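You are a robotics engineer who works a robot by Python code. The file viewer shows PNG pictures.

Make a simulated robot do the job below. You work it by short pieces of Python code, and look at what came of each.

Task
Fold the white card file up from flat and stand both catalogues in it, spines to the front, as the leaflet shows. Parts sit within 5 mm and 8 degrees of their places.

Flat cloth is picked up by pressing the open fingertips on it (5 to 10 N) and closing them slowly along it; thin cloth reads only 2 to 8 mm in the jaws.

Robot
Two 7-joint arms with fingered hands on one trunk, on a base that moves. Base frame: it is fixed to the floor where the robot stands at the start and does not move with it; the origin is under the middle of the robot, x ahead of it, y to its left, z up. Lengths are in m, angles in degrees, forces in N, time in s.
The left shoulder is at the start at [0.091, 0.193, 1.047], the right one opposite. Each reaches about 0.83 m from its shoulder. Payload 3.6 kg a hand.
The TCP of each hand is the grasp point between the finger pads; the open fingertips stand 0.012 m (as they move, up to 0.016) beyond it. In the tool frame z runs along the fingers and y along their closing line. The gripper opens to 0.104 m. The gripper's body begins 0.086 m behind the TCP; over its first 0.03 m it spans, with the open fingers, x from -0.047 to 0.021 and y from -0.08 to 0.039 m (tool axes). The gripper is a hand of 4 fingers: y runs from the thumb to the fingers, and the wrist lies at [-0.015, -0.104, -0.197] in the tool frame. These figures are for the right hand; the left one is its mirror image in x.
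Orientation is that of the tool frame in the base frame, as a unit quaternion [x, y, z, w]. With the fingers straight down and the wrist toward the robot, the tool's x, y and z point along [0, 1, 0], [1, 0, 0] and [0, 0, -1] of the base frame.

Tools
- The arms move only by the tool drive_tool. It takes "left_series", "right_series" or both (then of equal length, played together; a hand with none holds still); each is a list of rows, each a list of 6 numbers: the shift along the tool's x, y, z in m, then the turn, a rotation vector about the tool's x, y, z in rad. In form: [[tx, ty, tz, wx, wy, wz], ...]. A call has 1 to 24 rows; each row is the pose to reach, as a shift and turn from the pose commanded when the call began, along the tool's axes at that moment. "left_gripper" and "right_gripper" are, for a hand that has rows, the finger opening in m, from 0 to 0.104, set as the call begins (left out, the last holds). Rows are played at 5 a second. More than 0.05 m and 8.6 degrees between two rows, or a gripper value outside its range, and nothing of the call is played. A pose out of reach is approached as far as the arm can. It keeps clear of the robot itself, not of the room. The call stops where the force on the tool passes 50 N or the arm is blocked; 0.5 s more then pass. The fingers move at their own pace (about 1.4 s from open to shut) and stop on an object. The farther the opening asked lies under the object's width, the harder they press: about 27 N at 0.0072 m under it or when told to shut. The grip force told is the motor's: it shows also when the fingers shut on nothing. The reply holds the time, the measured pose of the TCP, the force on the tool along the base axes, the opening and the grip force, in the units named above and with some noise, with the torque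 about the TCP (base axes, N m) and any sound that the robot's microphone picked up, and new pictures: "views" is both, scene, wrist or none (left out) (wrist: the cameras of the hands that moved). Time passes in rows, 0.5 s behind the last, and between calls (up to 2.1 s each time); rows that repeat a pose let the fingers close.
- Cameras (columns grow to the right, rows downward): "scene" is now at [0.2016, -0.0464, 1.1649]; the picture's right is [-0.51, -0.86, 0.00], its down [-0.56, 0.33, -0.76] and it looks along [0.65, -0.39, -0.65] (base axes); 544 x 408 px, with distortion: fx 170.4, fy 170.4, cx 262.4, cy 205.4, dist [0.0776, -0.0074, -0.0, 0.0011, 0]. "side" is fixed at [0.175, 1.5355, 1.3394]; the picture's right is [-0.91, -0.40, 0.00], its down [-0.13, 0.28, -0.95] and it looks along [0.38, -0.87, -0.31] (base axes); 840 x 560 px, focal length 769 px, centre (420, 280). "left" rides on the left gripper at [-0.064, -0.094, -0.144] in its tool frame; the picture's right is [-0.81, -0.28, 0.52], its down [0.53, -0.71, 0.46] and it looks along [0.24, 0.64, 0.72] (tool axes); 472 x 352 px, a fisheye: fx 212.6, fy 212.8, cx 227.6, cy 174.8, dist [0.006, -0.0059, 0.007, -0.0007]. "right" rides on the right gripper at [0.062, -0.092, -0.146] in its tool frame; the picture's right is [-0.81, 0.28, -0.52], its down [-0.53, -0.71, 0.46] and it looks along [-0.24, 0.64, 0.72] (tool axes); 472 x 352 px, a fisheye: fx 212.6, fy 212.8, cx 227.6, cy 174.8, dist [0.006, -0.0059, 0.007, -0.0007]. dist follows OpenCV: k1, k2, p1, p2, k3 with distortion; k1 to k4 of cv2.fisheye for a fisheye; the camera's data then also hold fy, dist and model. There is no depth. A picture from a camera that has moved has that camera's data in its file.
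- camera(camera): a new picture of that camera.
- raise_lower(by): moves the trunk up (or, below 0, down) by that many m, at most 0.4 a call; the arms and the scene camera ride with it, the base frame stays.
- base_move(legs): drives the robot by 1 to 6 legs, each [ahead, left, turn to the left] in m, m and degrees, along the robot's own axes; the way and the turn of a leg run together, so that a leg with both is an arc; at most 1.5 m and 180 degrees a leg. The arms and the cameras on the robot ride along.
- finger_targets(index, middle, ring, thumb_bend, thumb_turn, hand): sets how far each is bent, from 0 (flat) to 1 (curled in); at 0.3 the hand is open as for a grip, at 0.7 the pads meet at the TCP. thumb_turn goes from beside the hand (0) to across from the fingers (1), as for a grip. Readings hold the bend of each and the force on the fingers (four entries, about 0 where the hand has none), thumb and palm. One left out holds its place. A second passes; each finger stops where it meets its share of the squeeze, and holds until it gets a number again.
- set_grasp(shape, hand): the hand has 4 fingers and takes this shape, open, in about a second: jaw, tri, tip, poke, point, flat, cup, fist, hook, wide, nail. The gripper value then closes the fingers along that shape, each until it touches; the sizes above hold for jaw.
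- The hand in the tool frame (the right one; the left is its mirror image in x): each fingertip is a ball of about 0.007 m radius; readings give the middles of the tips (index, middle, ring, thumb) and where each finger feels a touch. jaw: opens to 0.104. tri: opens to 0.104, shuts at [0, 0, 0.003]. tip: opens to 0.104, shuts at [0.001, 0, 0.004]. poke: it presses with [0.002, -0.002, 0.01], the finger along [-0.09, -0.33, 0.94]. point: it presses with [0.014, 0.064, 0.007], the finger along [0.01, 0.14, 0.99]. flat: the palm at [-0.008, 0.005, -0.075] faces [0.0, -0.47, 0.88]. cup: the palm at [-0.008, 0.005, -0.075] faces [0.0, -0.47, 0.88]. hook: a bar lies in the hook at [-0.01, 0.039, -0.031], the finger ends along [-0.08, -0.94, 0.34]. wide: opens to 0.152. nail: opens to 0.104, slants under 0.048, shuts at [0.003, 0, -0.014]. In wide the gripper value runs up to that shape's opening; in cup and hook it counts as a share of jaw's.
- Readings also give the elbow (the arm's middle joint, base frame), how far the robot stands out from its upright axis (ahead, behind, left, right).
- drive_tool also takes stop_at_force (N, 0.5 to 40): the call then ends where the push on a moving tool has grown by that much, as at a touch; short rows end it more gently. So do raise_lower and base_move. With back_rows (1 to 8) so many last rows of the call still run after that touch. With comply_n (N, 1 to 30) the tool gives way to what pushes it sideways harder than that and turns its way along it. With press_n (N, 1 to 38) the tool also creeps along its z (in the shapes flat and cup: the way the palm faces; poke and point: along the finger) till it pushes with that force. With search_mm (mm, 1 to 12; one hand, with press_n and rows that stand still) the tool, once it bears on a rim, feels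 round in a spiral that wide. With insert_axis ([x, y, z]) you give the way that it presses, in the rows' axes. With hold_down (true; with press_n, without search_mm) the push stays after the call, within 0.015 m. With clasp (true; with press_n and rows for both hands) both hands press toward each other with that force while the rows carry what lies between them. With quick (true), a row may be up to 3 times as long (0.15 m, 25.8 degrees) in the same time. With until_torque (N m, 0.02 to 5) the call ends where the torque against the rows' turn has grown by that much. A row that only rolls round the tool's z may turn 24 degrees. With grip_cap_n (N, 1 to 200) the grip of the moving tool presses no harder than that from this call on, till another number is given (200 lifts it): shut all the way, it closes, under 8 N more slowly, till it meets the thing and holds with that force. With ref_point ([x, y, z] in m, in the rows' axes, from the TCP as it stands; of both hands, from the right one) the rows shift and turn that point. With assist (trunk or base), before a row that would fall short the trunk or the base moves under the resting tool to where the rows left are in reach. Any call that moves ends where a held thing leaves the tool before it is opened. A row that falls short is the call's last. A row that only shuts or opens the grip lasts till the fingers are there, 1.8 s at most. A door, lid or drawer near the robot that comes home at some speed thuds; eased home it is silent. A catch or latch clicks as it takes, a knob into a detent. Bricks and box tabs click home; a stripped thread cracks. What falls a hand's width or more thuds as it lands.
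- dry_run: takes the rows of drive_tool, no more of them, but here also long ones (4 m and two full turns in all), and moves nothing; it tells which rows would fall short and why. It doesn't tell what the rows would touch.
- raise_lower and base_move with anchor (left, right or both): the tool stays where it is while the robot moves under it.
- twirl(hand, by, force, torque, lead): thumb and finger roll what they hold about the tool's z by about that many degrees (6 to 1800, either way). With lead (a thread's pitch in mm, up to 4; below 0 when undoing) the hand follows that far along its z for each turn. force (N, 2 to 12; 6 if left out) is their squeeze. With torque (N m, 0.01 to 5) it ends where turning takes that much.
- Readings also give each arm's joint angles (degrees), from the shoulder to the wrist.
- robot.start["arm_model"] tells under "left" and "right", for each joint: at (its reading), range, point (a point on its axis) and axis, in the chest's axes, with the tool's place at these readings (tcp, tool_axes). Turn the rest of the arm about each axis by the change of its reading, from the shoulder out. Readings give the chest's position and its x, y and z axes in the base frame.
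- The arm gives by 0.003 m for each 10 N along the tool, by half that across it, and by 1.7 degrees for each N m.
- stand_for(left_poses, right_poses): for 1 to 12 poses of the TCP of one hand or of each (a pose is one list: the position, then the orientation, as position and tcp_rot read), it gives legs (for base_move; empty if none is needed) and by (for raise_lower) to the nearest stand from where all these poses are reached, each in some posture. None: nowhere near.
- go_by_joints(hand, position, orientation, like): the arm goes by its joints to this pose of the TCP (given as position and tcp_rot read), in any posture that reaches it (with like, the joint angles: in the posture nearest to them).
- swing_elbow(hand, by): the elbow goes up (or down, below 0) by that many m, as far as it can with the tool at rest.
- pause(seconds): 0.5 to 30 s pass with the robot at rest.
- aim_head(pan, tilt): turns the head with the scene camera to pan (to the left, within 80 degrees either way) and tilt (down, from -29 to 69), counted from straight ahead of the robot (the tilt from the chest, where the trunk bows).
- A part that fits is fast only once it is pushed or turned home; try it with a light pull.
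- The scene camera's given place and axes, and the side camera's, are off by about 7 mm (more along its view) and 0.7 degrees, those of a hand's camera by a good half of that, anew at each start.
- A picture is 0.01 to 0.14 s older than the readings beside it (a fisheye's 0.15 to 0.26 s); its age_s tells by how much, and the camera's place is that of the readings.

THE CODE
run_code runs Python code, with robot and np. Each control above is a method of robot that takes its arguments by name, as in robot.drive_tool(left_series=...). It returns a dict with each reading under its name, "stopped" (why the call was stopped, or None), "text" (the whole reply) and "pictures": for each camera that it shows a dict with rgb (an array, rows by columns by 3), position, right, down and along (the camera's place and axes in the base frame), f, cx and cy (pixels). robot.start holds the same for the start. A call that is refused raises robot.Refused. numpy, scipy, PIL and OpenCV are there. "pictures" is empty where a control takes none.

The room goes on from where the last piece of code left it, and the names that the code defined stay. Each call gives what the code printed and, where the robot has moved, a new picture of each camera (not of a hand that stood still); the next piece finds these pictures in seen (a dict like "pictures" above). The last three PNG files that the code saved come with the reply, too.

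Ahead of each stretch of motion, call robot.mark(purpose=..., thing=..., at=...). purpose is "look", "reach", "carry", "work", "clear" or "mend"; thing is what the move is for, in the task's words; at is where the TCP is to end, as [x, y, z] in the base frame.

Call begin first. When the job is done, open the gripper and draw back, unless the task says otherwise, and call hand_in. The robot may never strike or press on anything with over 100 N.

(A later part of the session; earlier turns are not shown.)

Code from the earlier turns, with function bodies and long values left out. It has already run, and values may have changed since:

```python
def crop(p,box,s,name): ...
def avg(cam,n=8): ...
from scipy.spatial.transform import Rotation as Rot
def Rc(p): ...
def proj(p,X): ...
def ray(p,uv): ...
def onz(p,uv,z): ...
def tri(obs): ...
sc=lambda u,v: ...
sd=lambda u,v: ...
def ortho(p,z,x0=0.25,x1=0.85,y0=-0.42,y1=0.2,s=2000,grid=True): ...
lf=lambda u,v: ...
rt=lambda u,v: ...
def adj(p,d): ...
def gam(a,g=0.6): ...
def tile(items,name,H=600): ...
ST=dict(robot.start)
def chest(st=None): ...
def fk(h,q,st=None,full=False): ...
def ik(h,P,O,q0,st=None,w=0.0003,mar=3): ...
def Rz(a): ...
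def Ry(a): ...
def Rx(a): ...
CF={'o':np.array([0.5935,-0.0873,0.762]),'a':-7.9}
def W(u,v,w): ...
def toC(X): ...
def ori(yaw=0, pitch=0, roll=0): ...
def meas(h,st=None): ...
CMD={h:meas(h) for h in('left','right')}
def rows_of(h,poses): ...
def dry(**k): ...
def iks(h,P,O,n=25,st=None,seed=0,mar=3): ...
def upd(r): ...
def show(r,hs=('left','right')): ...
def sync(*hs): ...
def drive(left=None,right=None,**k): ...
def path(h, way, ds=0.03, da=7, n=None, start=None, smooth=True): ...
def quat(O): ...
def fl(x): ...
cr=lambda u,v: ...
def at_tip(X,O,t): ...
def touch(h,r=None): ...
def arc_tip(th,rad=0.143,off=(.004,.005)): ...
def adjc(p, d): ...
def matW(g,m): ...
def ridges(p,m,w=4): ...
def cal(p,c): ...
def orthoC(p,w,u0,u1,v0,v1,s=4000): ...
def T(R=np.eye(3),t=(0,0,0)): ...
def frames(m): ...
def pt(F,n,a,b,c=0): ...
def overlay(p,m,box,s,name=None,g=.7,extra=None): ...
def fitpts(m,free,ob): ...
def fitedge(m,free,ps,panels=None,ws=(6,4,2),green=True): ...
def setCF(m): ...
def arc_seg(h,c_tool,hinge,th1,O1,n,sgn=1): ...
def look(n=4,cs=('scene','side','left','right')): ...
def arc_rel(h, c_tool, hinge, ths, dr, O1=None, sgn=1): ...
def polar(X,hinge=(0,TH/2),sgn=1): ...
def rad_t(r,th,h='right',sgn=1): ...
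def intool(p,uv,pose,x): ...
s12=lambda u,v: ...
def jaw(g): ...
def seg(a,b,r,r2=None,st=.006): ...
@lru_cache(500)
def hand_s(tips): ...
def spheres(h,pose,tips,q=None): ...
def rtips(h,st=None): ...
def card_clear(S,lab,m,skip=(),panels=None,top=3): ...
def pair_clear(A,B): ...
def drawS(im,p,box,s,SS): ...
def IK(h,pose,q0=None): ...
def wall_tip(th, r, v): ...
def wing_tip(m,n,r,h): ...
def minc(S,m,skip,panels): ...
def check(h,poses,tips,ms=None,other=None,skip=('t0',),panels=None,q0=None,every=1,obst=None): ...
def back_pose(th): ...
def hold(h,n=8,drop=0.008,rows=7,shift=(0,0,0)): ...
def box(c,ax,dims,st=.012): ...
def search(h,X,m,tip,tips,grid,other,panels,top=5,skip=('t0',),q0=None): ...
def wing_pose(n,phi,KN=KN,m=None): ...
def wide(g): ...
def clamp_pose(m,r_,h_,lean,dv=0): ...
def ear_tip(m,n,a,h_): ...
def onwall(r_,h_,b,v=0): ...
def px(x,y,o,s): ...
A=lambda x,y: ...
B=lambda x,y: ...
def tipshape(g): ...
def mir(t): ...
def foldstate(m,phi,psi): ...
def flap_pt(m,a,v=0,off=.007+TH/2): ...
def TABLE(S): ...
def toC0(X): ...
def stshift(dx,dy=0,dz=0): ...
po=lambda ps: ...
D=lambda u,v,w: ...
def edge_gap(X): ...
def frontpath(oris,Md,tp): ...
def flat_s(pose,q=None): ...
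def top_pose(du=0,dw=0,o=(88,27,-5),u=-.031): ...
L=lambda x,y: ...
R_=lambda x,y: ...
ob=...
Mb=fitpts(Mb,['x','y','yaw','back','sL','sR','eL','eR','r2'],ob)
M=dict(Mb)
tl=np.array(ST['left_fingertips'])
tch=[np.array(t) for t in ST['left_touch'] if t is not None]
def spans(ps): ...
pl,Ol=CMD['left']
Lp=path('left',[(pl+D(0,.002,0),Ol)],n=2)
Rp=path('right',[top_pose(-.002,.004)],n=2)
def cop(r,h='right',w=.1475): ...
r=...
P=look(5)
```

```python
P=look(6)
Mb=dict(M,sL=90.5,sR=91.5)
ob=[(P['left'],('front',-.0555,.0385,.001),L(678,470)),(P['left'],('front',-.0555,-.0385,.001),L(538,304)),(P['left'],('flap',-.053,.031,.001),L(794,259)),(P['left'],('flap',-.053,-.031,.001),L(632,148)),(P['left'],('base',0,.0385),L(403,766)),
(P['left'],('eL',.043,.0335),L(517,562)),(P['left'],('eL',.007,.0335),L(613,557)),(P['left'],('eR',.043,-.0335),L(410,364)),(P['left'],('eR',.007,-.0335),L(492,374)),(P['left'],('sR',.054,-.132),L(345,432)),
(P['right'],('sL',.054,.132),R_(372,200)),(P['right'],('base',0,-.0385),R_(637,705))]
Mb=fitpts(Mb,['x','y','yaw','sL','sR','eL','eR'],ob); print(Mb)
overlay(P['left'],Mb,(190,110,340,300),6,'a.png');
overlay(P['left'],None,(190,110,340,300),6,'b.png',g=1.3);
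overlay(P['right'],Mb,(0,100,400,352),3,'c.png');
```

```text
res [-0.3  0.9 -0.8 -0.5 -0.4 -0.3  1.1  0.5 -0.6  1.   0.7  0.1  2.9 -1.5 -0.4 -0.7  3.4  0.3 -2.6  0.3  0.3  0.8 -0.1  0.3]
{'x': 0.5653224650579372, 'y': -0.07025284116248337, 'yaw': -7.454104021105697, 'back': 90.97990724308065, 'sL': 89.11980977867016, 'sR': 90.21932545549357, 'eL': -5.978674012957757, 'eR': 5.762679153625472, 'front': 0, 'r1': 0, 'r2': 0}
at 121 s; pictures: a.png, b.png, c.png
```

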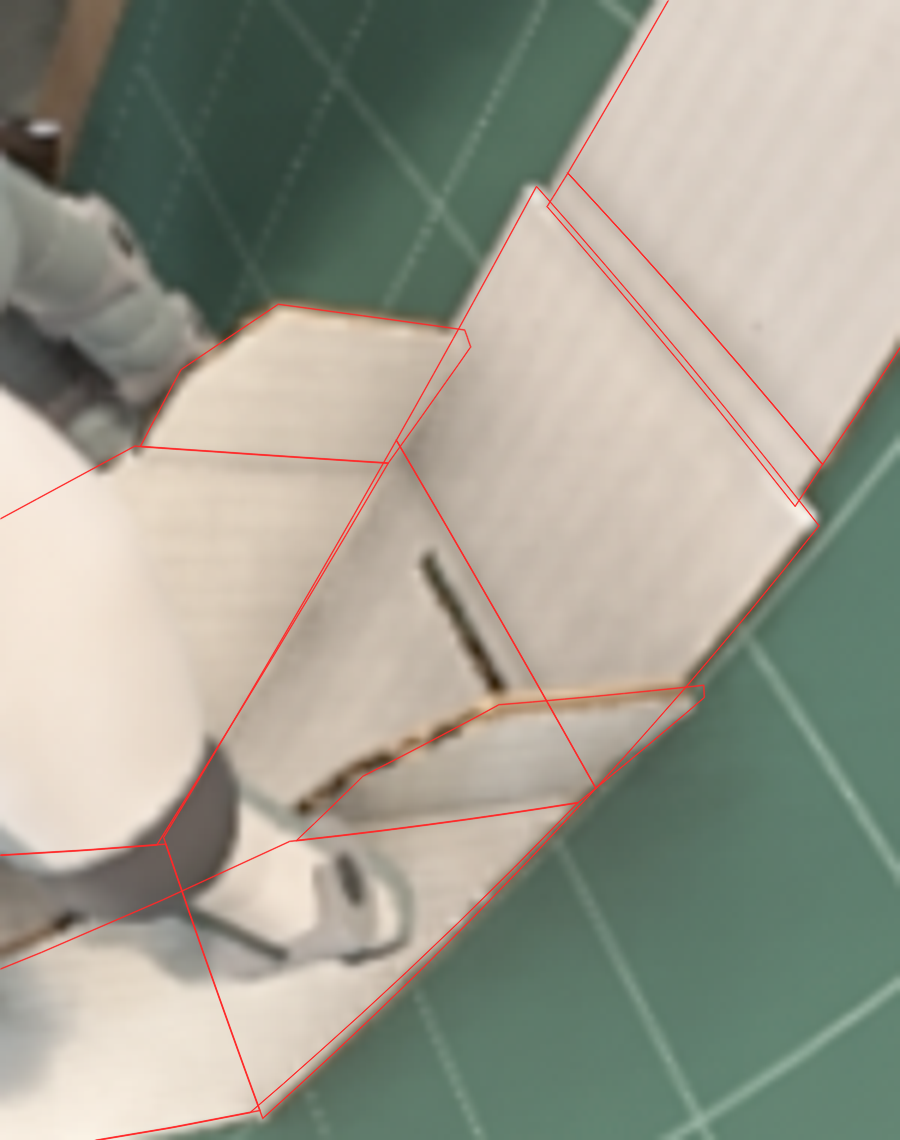

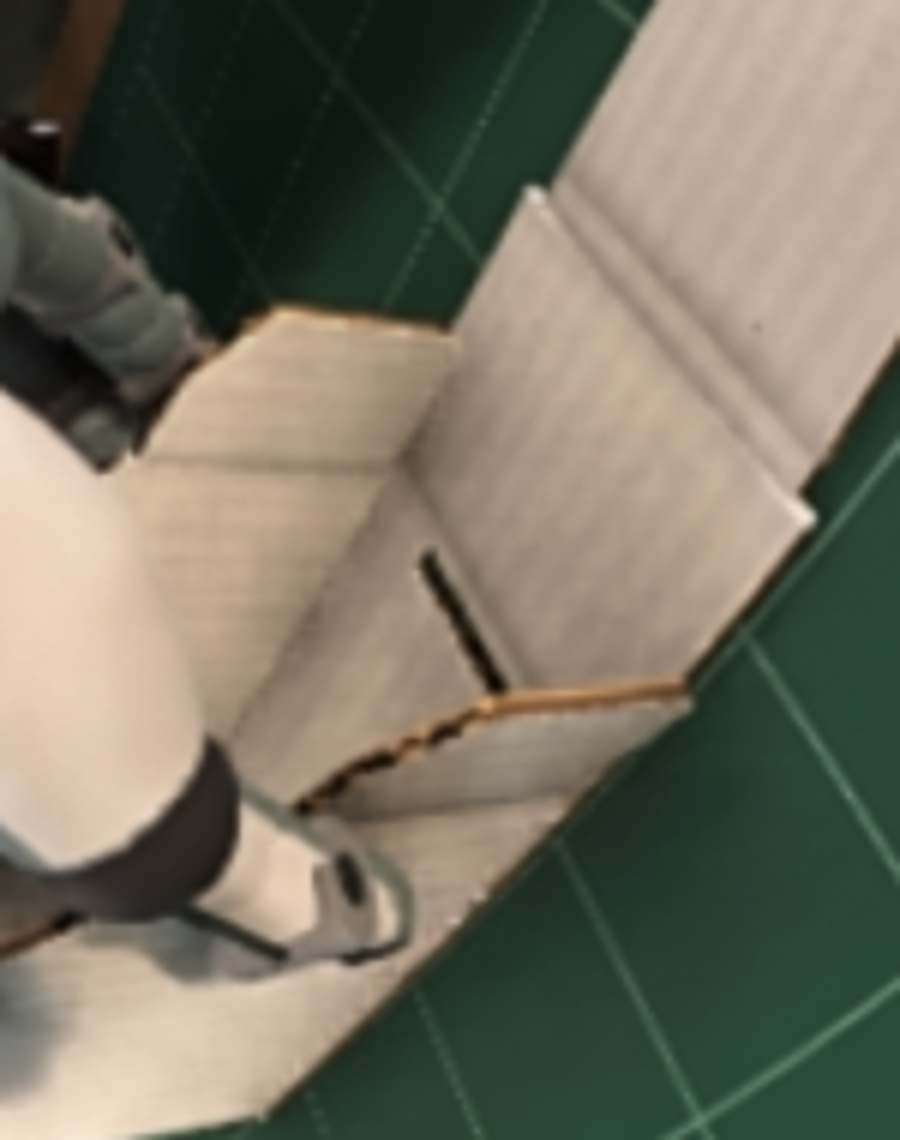

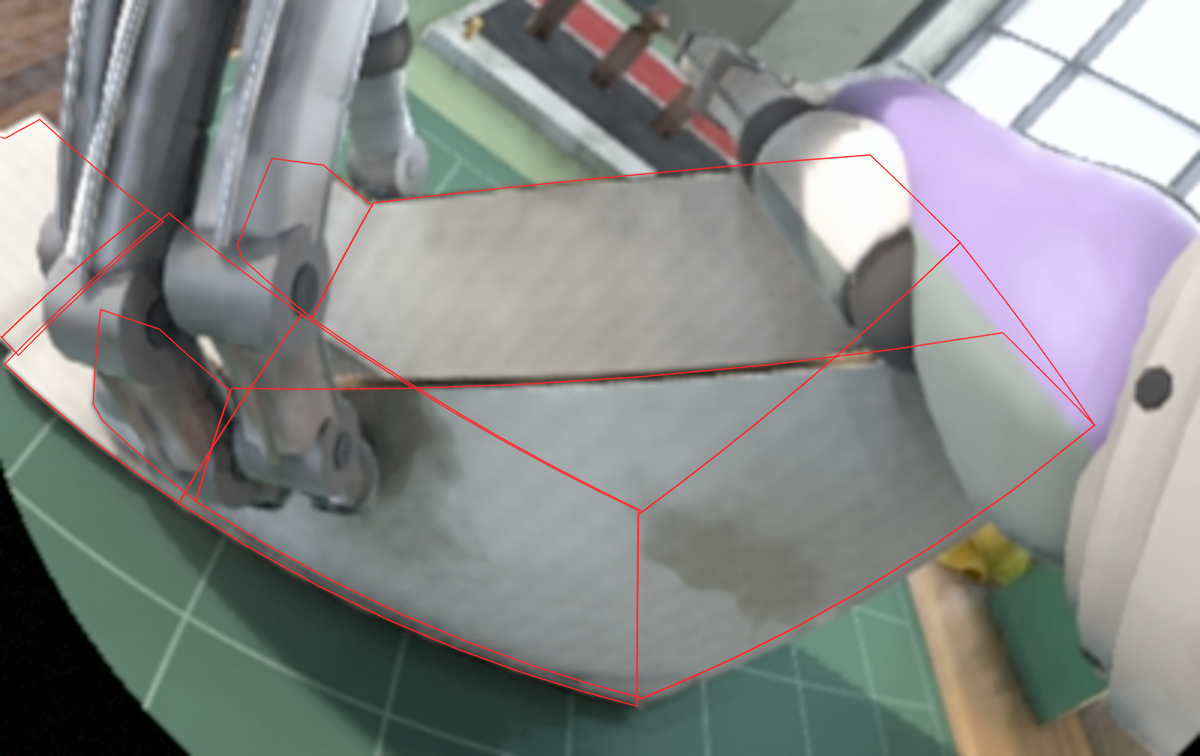

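```python
M=dict(Mb,sL=90.3,sR=91,eL=-12,eR=2); setCF(M)
robot.mark(purpose='work',thing='card file top edges',at=fl(CMD['right'][0]))
r=hold('right',28,drop=.006,rows=8); show(r); print(cop(r),touch('right'),touch('left'),r['right_bend'])
P=look(5)
overlay(P['left'],M,(190,110,340,300),6,'a.png');
overlay(P['right'],M,(0,100,400,352),3,'c.png');
```

```text
t 123.0 stopped: None {}
left tcp(card) [-0.1303  0.0012  0.0454] cmd-meas [-0.0005  0.0005 -0.0005] ang 0.2 F(card) [ 0.3 -0.1  0.7] gap 0.0727 grip 0.7 ff [0.3, 0.2, 0.0, 0.1, 0.3, 0.0]
   tips(card) [[-0.1366, -0.0422, 0.0393], [-0.1228, -0.042, 0.0484], [-0.1101, -0.0416, 0.0622], [-0.1245, 0.0447, 0.0426]] q [68.6, 33.6, -73.6, 114.0, 40.2, -44.7, -37.5]
right tcp(card) [-0.0375  0.0351  0.0679] cmd-meas [-0.0022 -0.     -0.0138] ang 1.9 F(card) [-2.   1.7 28.8] gap 0.0001 grip 0.0 ff [0.0, 4.3, 19.7, 0.0, 0.4, 4.0]
   tips(card) [[-0.0509, 0.1093, 0.1283], [-0.0276, 0.1194, 0.1327], [-0.0068, 0.109, 0.1355], [-0.0836, 0.0662, 0.1309]] q [63.3, 33.3, -45.6, 83.9, 101.4, -50.0, -71.1]
('F', array([-2. ,  1.7, 28.8]), 'CoP u,v', array([-0.0228,  0.0265]), 'Tz', np.float64(0.022)) [None, [-0.0372, 0.038, 0.1462], [-0.0153, 0.0377, 0.1452], [-0.054, -0.0341, 0.1331]] [None, None, None, [-0.1241, 0.0379, 0.0429]] [0.01, 0.01, 0.0, 0.73, 0.0]
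at 123 s; pictures: scene, side, a.png, c.png
```

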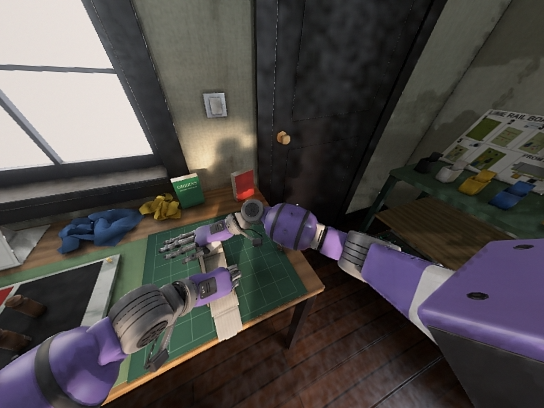

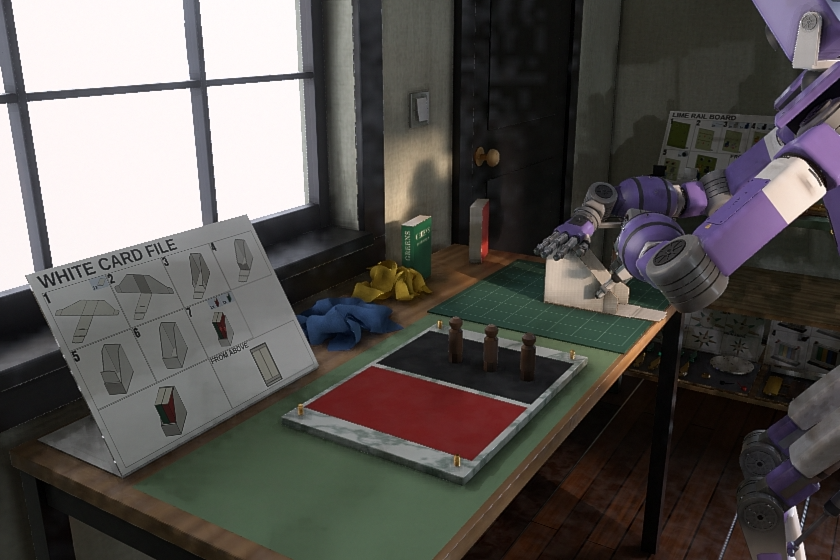

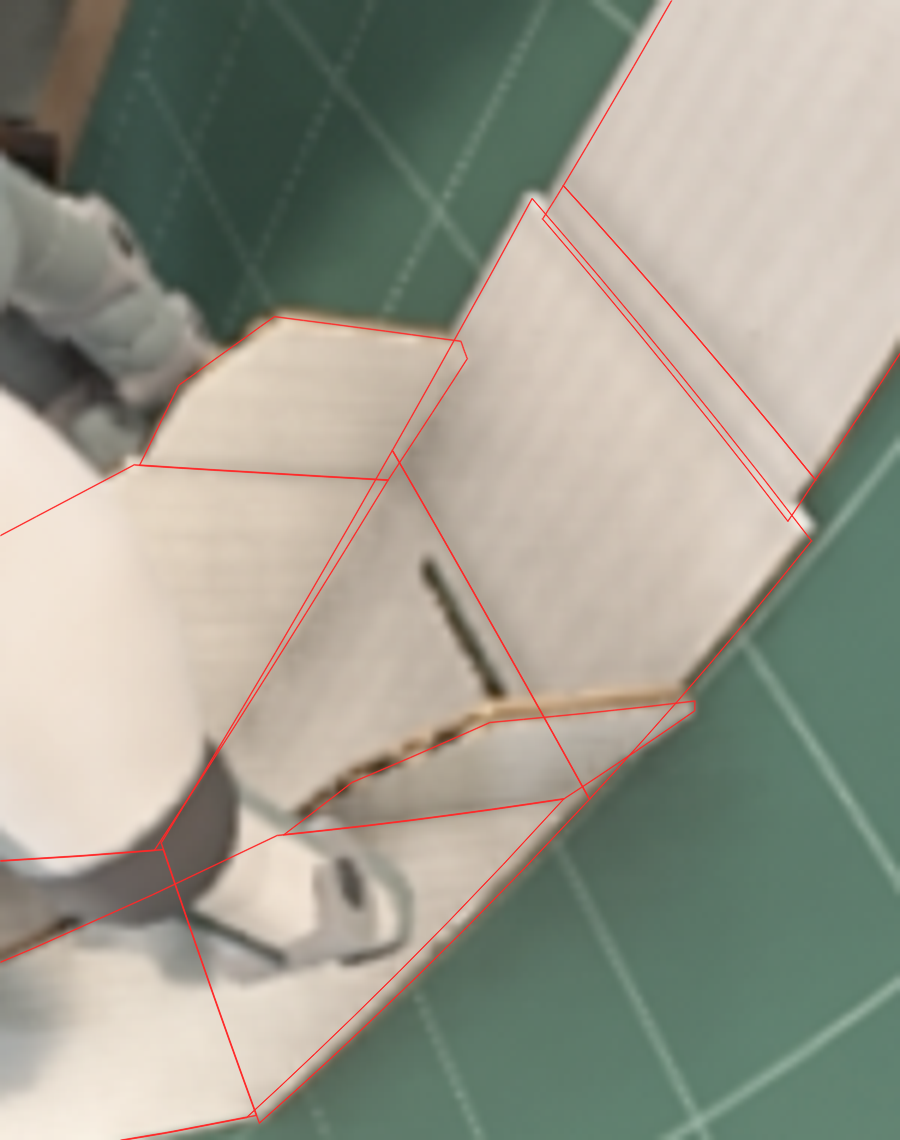

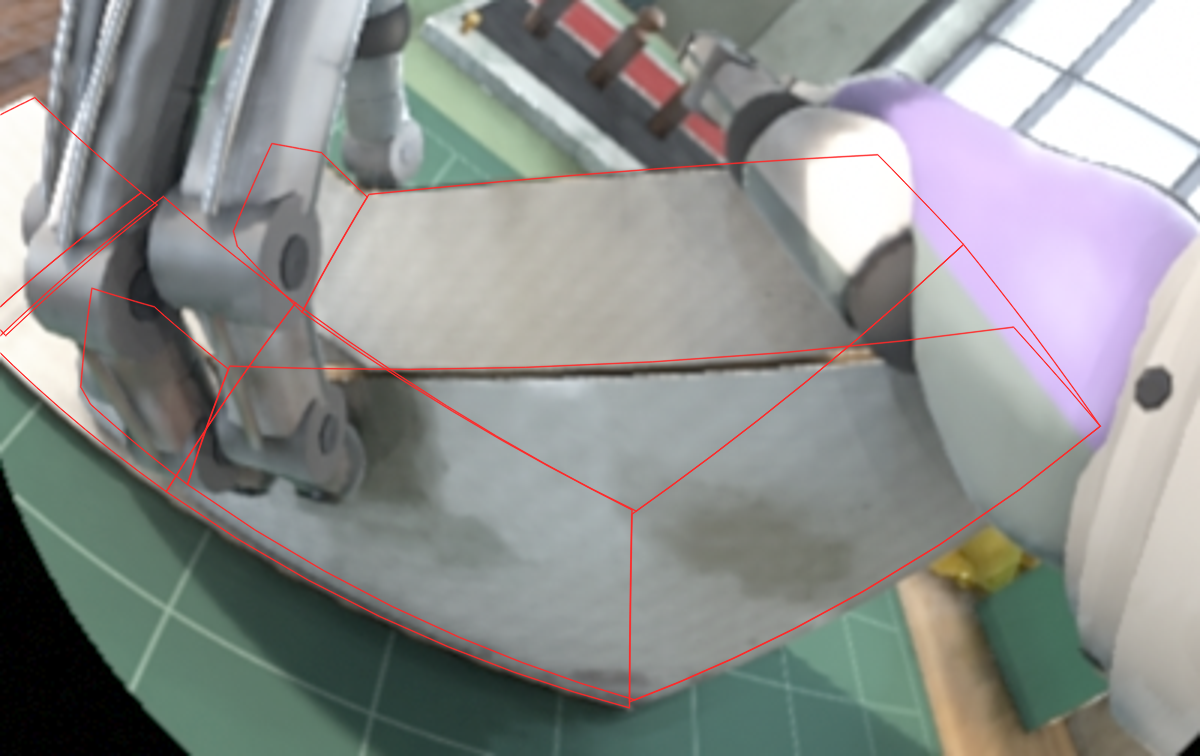

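```python
def rot_about(pose,C,axis,deg):
    R=Rot.from_rotvec(np.array(axis,float)*np.radians(deg)).as_matrix(); return (C+R@(pose[0]-C),R@pose[1])
def hold_to(h,poses,n):
    O=CMD[h][1]; r=drive(**{h:poses},press_n=n,hold_down=True,insert_axis=fl(O.T@np.array([0,0,-1.])))
    CMD[h]=(np.r_[poses[-1][0][:2],meas(h)[0][2]-.00048*r[h+'_ft_force'][2]],poses[-1][1]); return r
Cc=W(-.03,0,.146)+(CMD['right'][0]-meas('right')[0])
p1=rot_about(CMD['right'],Cc,D(1,0,0),1.6); p1=rot_about(p1,Cc,D(0,1,0),-1.2)
print(toC(p1[0]+p1[1]@np.array([-.011,-.03,-.095]))-toC(CMD['right'][0]+CMD['right'][1]@np.array([-.011,-.03,-.095])),toC(p1[0]+p1[1]@np.array([-.033,.033,-.061]))-toC(CMD['right'][0]+CMD['right'][1]@np.array([-.033,.033,-.061])))
r=hold_to('right',path('right',[p1],n=2)+[p1]*2,30); show(r,('right',)); print(cop(r),touch('right'),touch('left'),r['right_bend'])
```

```text
[ 0.0002  0.0002 -0.0011] [0.0001 0.0002 0.0014]
t 124.2 stopped: None {}
right tcp(card) [-0.0366  0.0366  0.069 ] cmd-meas [-0.0015  0.0006 -0.0146] ang 1.7 F(card) [-3.1  1.6 30.5] gap 0.0001 grip 0.1 ff [0.1, 20.8, 0.3, 0.0, 0.5, 9.6]
   tips(card) [[-0.0509, 0.1103, 0.1299], [-0.0276, 0.1203, 0.1346], [-0.0078, 0.1096, 0.1388], [-0.0824, 0.0688, 0.1317]] q [63.0, 33.0, -45.2, 83.7, 101.8, -49.7, -72.2]
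('F', array([-3.1,  1.6, 30.5]), 'CoP u,v', array([-0.0398,  0.0139]), 'Tz', np.float64(0.006)) [None, [-0.0359, 0.038, 0.1468], None, [-0.0548, -0.0336, 0.1336]] [None, None, None, [-0.1242, 0.0378, 0.0431]] [0.01, 0.0, 0.01, 0.7, 0.0]
at 124 s; pictures: scene, side
```

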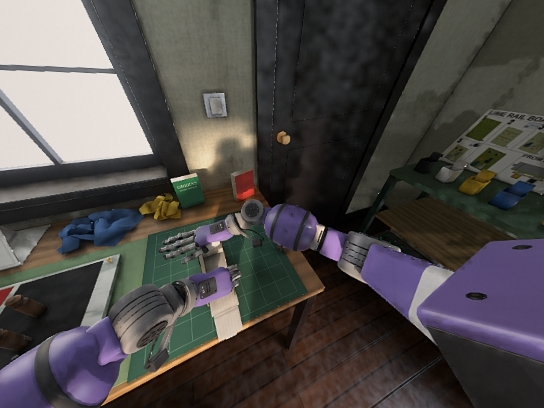

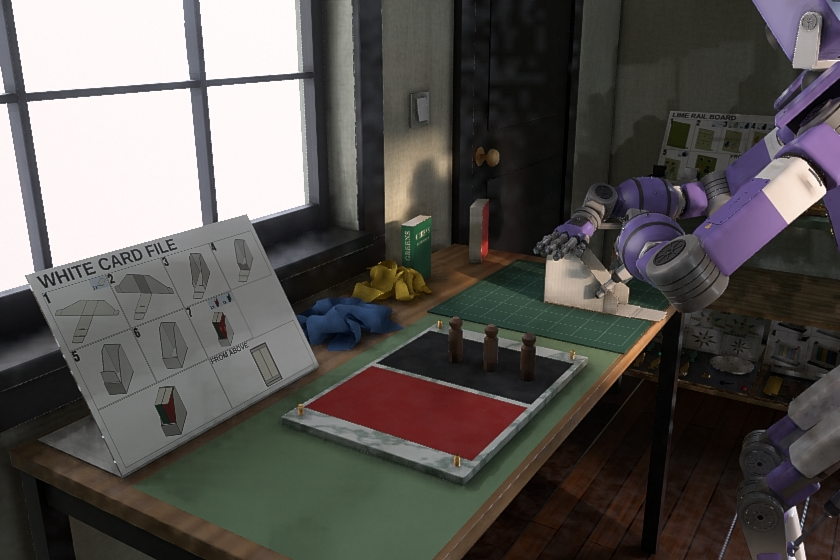

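```python
sync('left')
Lp=[(CMD['left'][0]+D(-.002,0,.002),CMD['left'][1])]; Lp+=path('left',[(W(-.163,0,.066),ori(-90,0,38))],n=3,start=Lp[0])
robot.mark(purpose='reach',thing='card file ears',at=fl(W(-.16,0,.034)))
r=drive(left=Lp,left_gripper=.104); show(r)
r=upd(robot.set_grasp(shape='tip',hand='left')); show(r,('left',)); print(r['left_fingertips'],r['left_bend'],cop(r))
P=look(5)
overlay(P['left'],M,(100,40,472,352),3,'a.png');
overlay(P['right'],M,(0,50,400,352),3,'c.png');
```

```text
t 126.3 stopped: None {}
left tcp(card) [-0.1621 -0.0007  0.0658] cmd-meas [-0.0009  0.0007  0.0002] ang 0.3 F(card) [-0.6  0.1  0.4] gap 0.0997 grip 0.1 ff [0.0, 0.1, 0.1, 0.1, 0.0, 0.1]
   tips(card) [[-0.1652, -0.0586, 0.0597], [-0.1505, -0.0602, 0.069], [-0.1384, -0.0594, 0.0818], [-0.1617, 0.0581, 0.0648]] q [62.0, 34.2, -70.9, 124.7, 25.3, -53.0, -27.3]
right tcp(card) [-0.0361  0.0363  0.0676] cmd-meas [-0.0019  0.001  -0.0132] ang 2.1 F(card) [-3.3  0.2 29.5] gap 0.0001 grip 0.1 ff [0.0, 12.1, 3.9, 0.0, 0.6, 13.4]
   tips(card) [[-0.0502, 0.1105, 0.1279], [-0.0273, 0.1217, 0.1349], [-0.0069, 0.1101, 0.1352], [-0.0819, 0.0691, 0.13]] q [63.2, 33.1, -45.4, 83.7, 101.2, -49.6, -71.7]
t 127.2 stopped: None {}
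left tcp(card) [-0.1621 -0.0006  0.066 ] cmd-meas [-0.0009  0.0006  0.    ] ang 0.2 F(card) [-0.1 -0.6  0. ] gap 0.0938 grip 0.0 ff [0.0, 0.0, 0.0, 0.0, 0.0, 0.0]
   tips(card) [[-0.16, -0.0557, 0.0637], [-0.1824, 0.002, 0.1077], [-0.1723, 0.0075, 0.1208], [-0.1608, 0.0587, 0.0644]] q [62.0, 34.2, -70.8, 124.7, 25.3, -52.9, -27.3]
[[0.0001, 0.0551, 0.0031], [0.0096, -0.0026, -0.0454], [0.0257, -0.0081, -0.0495], [0.0002, -0.0593, 0.0021]] [0.32, 0.92, 0.92, 0.35, 0.98] ('F', array([-1.6,  2. , 31.2]), 'CoP u,v', array([-0.0286,  0.0091]), 'Tz', np.float64(0.023))
at 128 s; pictures: scene, left, side, a.png, c.png
```

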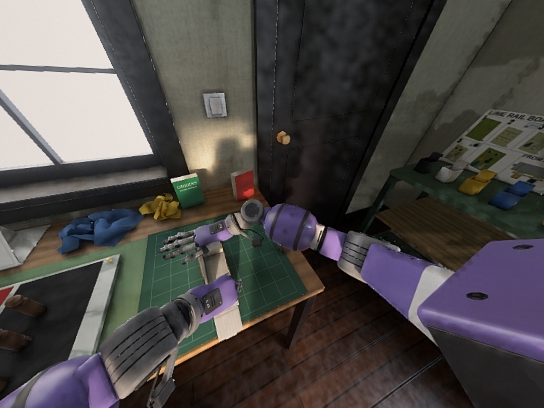

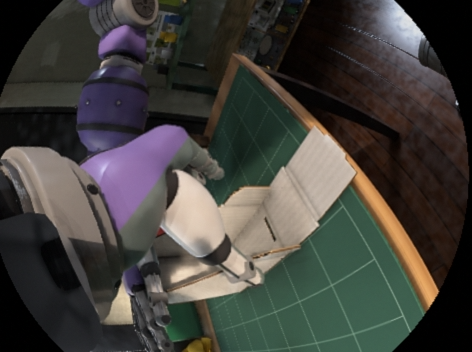

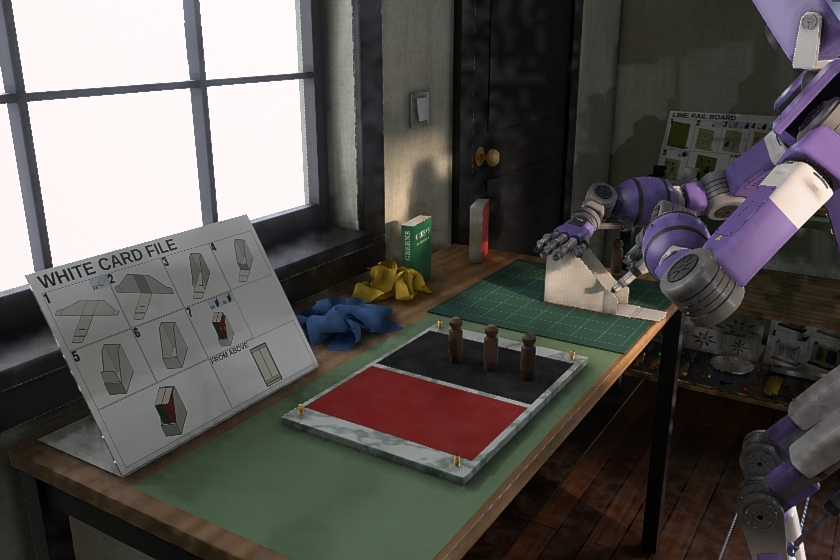

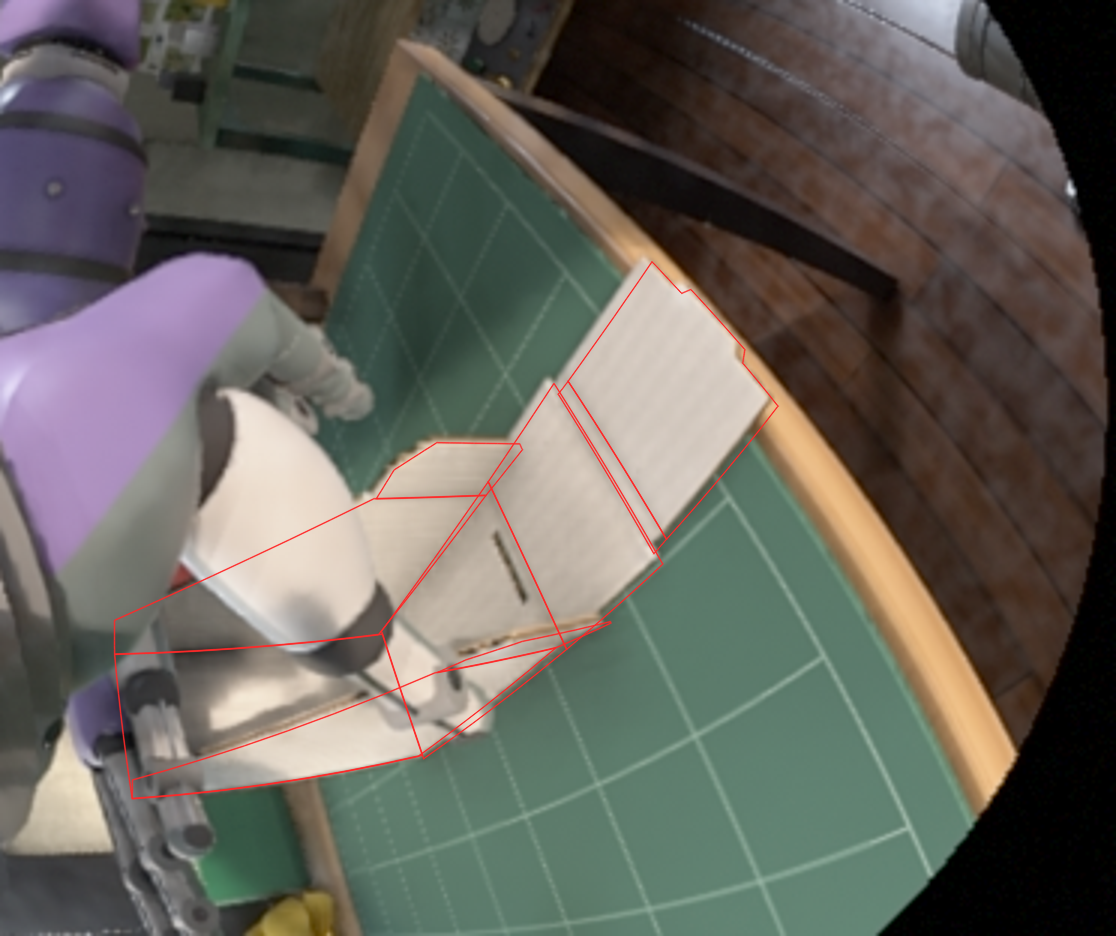

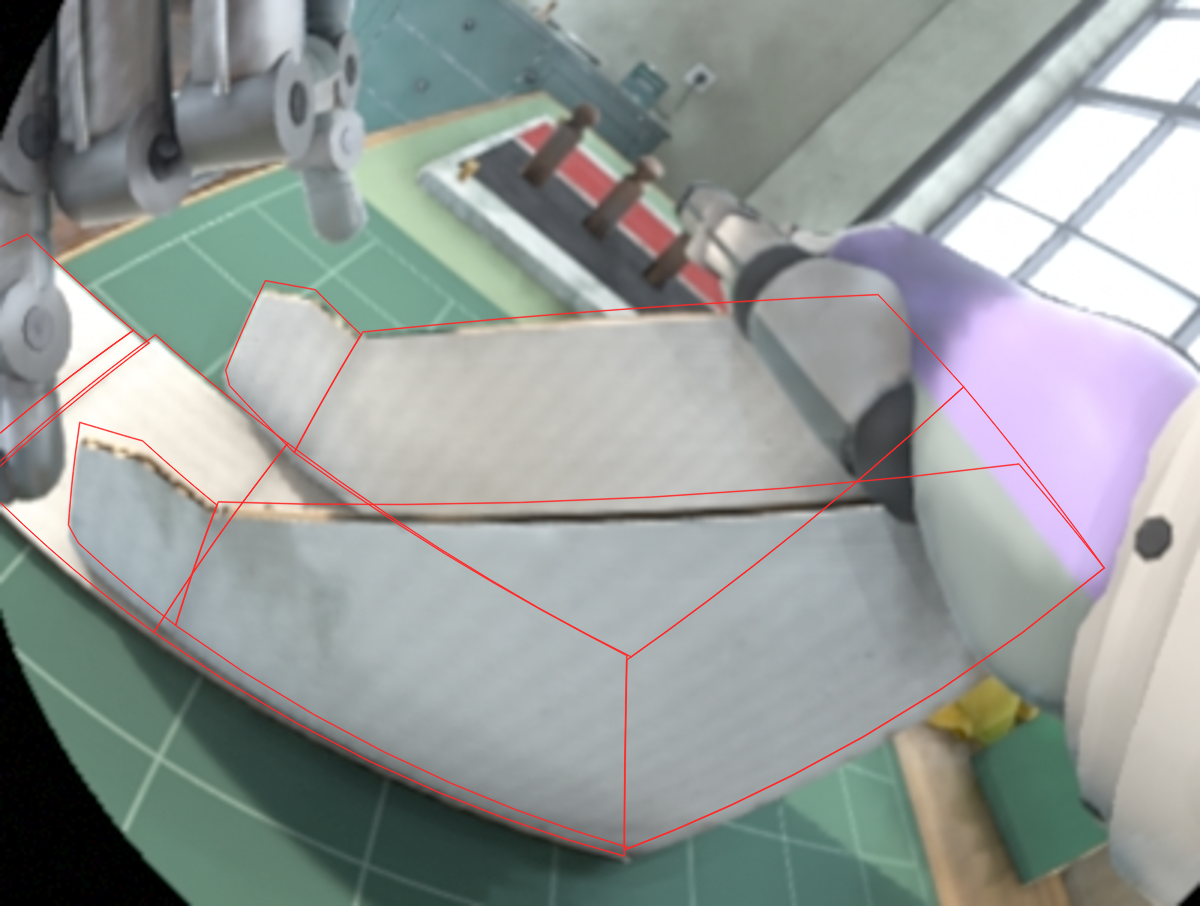

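```python
def tipshape(g):
    t=np.array(jaw(g)); t[1]=[-.0096,-.0026,-.0454]; t[2]=[-.0257,-.0081,-.0495]; t[0,0]=0; return t
OE=ori(-90,0,36); tc=np.array([0,0,.004])
E0=at_tip(W(-.159,-.002,.033),OE,tc); E1=at_tip(W(-.151,-.0012,.033),OE,tc); E2=at_tip(W(-.1245,-.001,.033),OE,tc)
SRt=flat_s(meas('right'))
for ps,g,e in[(E0,.1,0),(E1,.0,65),(at_tip(W(-.141,-.001,.033),OE,tc),0,90),(E2,0,118)]:
    S=spheres('left',ps,tipshape(g)); print(card_clear(*S,dict(M,eL=e,eR=e),skip=('t0','t3'),top=3),pair_clear(S,SRt))
Lp=path('left',[E0],n=3)
r=drive(left=Lp); show(r,('left',))
robot.mark(purpose='work',thing='card file ears',at=fl(E2[0]))
Lp=[E0]+path('left',[E1],n=7,start=E0)
r=drive(left=Lp,left_gripper=0,grip_cap_n=8); show(r); print(touch('left'),cop(r))
P=look(5)
Mb=dict(M,eL=70,eR=70)
overlay(P['left'],Mb,(100,40,472,352),3,'a.png');
overlay(P['right'],Mb,(0,50,400,352),3,'c.png');
```

```text
[('eL', (15, 'th')), ('eR', (15, 'f1')), ('sR', (28, 'f2'))] (79, 'f2', 'cam')
[('eR', (9, 'f0')), ('eL', (11, 'th')), ('sR', (20, 'f0'))] (73, 'f2', 'th')
[('eR', (7, 'f0')), ('eL', (9, 'th')), ('sL', (11, 'th'))] (65, 'f2', 'th')
[('eL', (-3, 'th')), ('eR', (-3, 'f0')), ('sL', (0, 'th'))] (53, 't2', 'th')
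t 131.3 stopped: None {}
left tcp(card) [-0.16   -0.0037  0.0363] cmd-meas [-0.0014  0.0017 -0.0001] ang 0.3 F(card) [-0.1 -0.  -0.8] gap 0.0951 grip 0.1 ff [0.0, 0.0, 0.0, 0.1, 0.0, 0.0]
   tips(card) [[-0.1575, -0.0603, 0.034], [-0.1813, 0.0002, 0.0796], [-0.1722, 0.0035, 0.0957], [-0.1598, 0.0563, 0.0357]] q [60.7, 33.1, -72.1, 119.6, 25.7, -49.4, -28.6]
t 134.9 stopped: None {}
left tcp(card) [-0.1537 -0.0012  0.0371] cmd-meas [ 0.0003 -0.     -0.0009] ang 0.3 F(card) [-2.3  0.2 -1.4] gap 0.0238 grip 8.4 ff [1.6, 0.0, 0.0, 0.1, 1.9, 0.0]
   tips(card) [[-0.1538, -0.0103, 0.034], [-0.1806, 0.0005, 0.0896], [-0.1715, 0.0023, 0.104], [-0.1538, 0.0194, 0.0348]] q [61.6, 33.0, -72.0, 118.6, 27.0, -48.9, -29.3]
right tcp(card) [-0.0358  0.0372  0.0681] cmd-meas [-0.0023 -0.     -0.0137] ang 2.1 F(card) [-2.   2.9 30.5] gap 0.0959 grip 0.0 ff [0.0, 7.7, 2.5, 0.0, 2.7, 19.3]
   tips(card) [[-0.0507, 0.113, 0.1311], [-0.0273, 0.1227, 0.1345], [-0.0057, 0.1112, 0.1374], [-0.0821, 0.0697, 0.1309]] q [63.3, 33.1, -45.5, 83.5, 101.2, -49.7, -71.6]
[[-0.146, -0.0097, 0.0319], None, None, [-0.1507, 0.0134, 0.0344]] ('F', array([-2. ,  2.9, 30.5]), 'CoP u,v', array([-0.0369, -0.004 ]), 'Tz', np.float64(-0.115))
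at 135 s; pictures: scene, right, left, side, a.png, c.png
```

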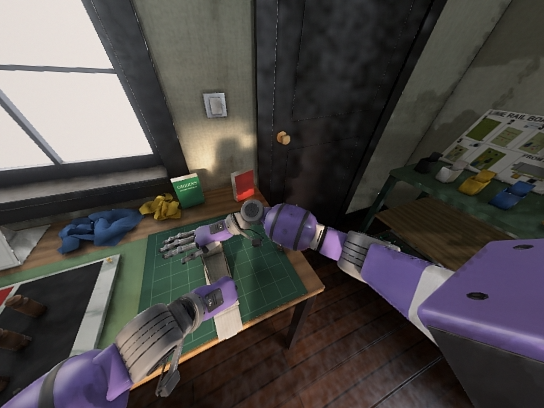

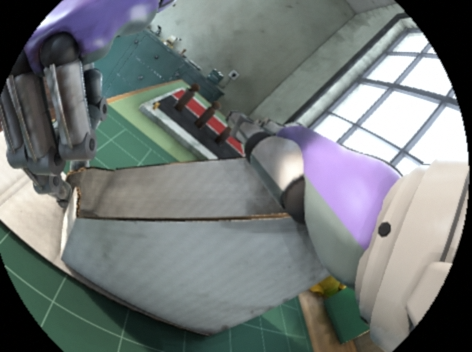

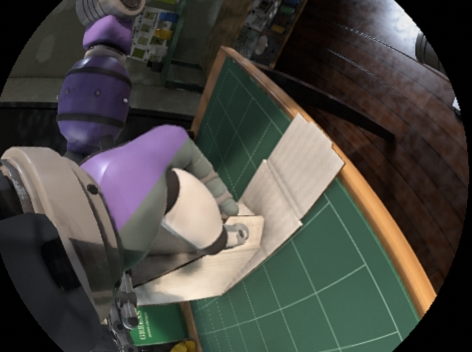

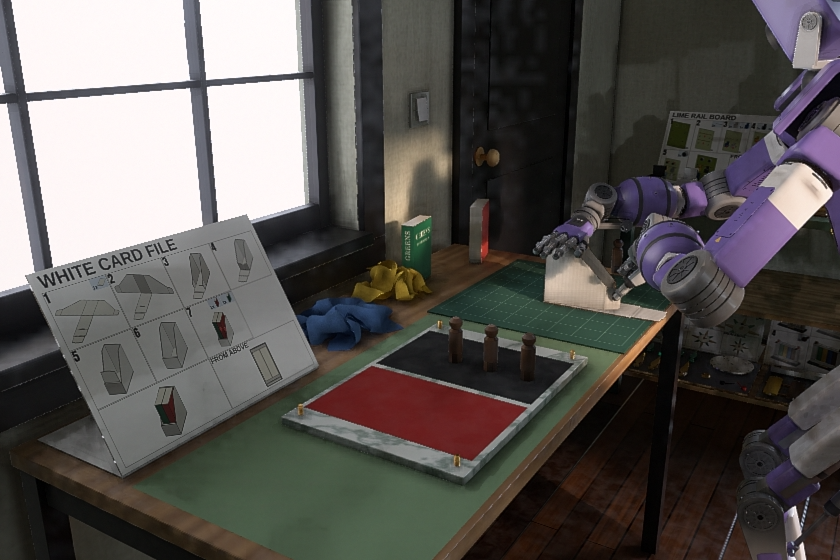

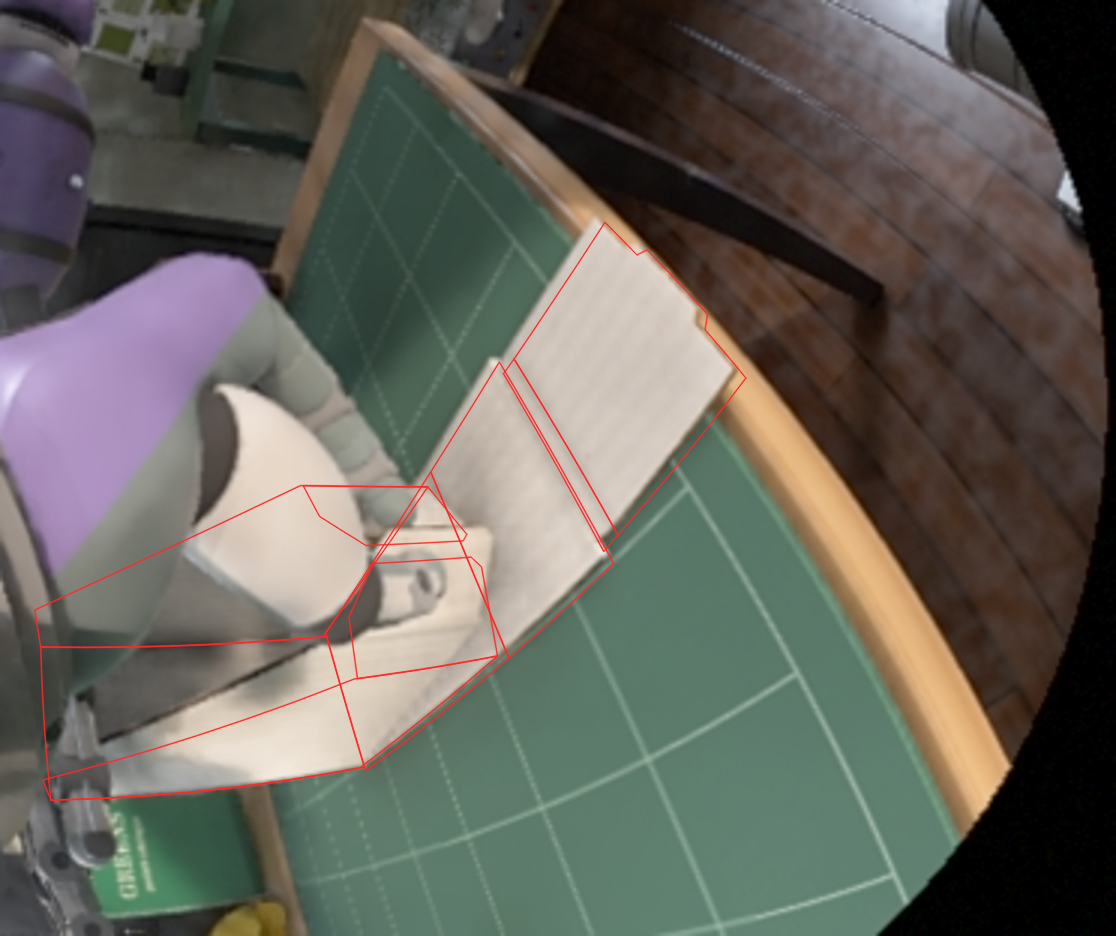

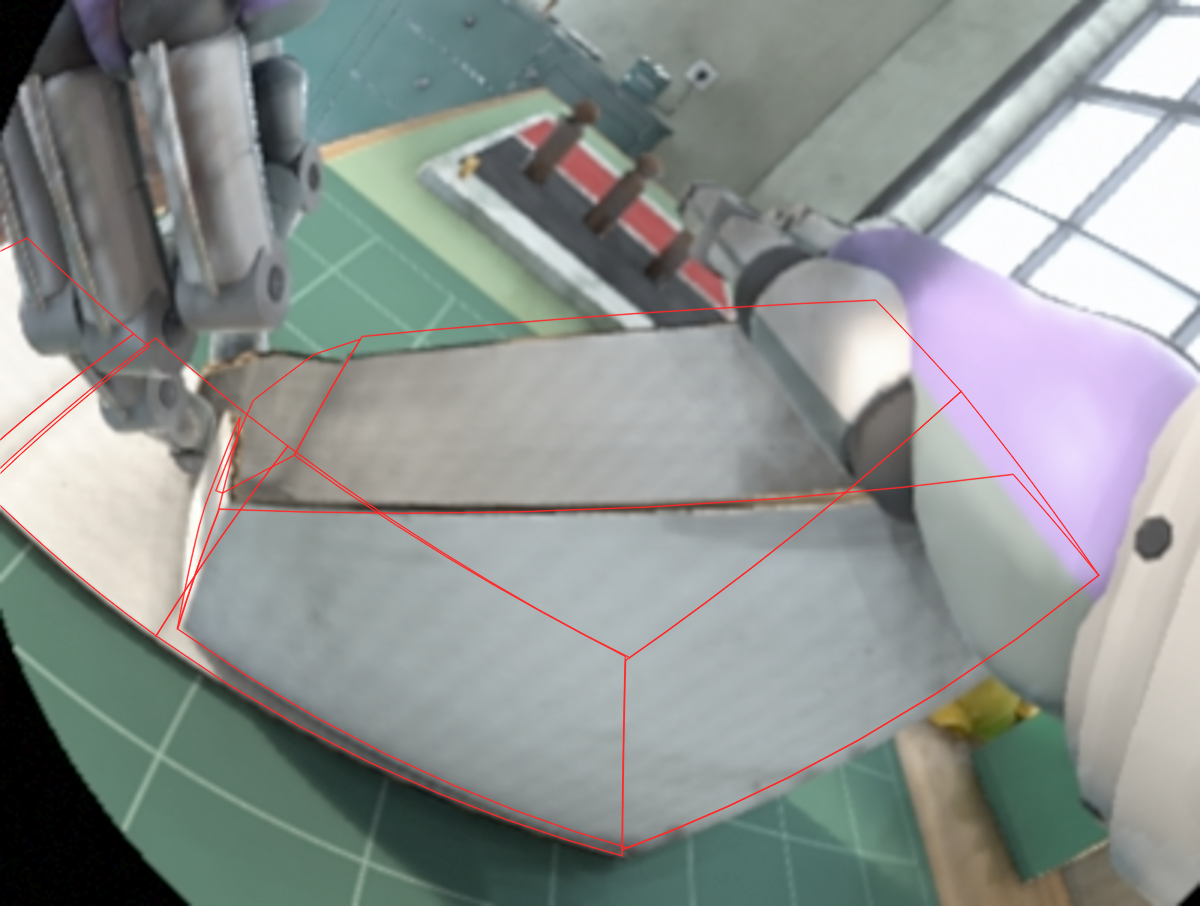

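```python
L=lambda x,y:px(x,y,(100,40),3); R_=lambda x,y:px(x,y,(0,50),3)
Mb=dict(M,sL=97,eL=28,eR=68)
ob=[(P['left'],('front',-.0555,.0385,.001),L(603,553)),(P['left'],('front',-.0555,-.0385,.001),L(494,358)),(P['left'],('flap',-.053,.031,.001),L(735,370)),(P['left'],('flap',-.053,-.031,.001),L(597,218)),(P['left'],('base',0,.0385),L(365,768)),
(P['left'],('eL',.007,.0335),L(487,529)),(P['left'],('sL',.0035,.132,-.001),L(480,617)),
(P['right'],('sL',.054,.132),R_(338,362)),(P['right'],('eL',.043,.0335),R_(205,373)),(P['right'],('base',0,-.0385),R_(623,856)),(P['right'],('sR',.054,-.132),R_(228,503)),(P['right'],('sR',.0035,-.132,-.001),R_(184,626)),(P['right'],('eR',.043,-.0335),R_(233,412))]
Mb=fitpts(Mb,['x','y','yaw','sL','sR','eL','eR'],ob); print(Mb)
overlay(P['left'],Mb,(100,40,472,352),3,'a.png');
overlay(P['right'],Mb,(0,50,400,352),3,'c.png');
M=dict(Mb); setCF(M); print(touch('left'),toC(meas('left')[0]))
```

```text
res [ 1.1  1.1 -0.5  0.1  0.  -0.4 -0.5 -0.  -0.1  0.3 -0.1 -1.8  0.6  1.8  1.5  0.2 -1.7 -0.2  0.3  0.7  0.2  0.3 -0.6  0.3  0.3 -1.1]
{'x': 0.5657035427220847, 'y': -0.07102677280274458, 'yaw': -6.967272463345882, 'back': 90.97990724308065, 'sL': 95.53959413410423, 'sR': 92.74529782107042, 'eL': 33.28694293436879, 'eR': 62.96533444091991, 'front': 0, 'r1': 0, 'r2': 0}
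[[-0.1466, -0.0077, 0.0319], None, None, [-0.1511, 0.0154, 0.0344]] [-0.1541  0.0008  0.0371]
at 135 s; pictures: a.png, c.png
```

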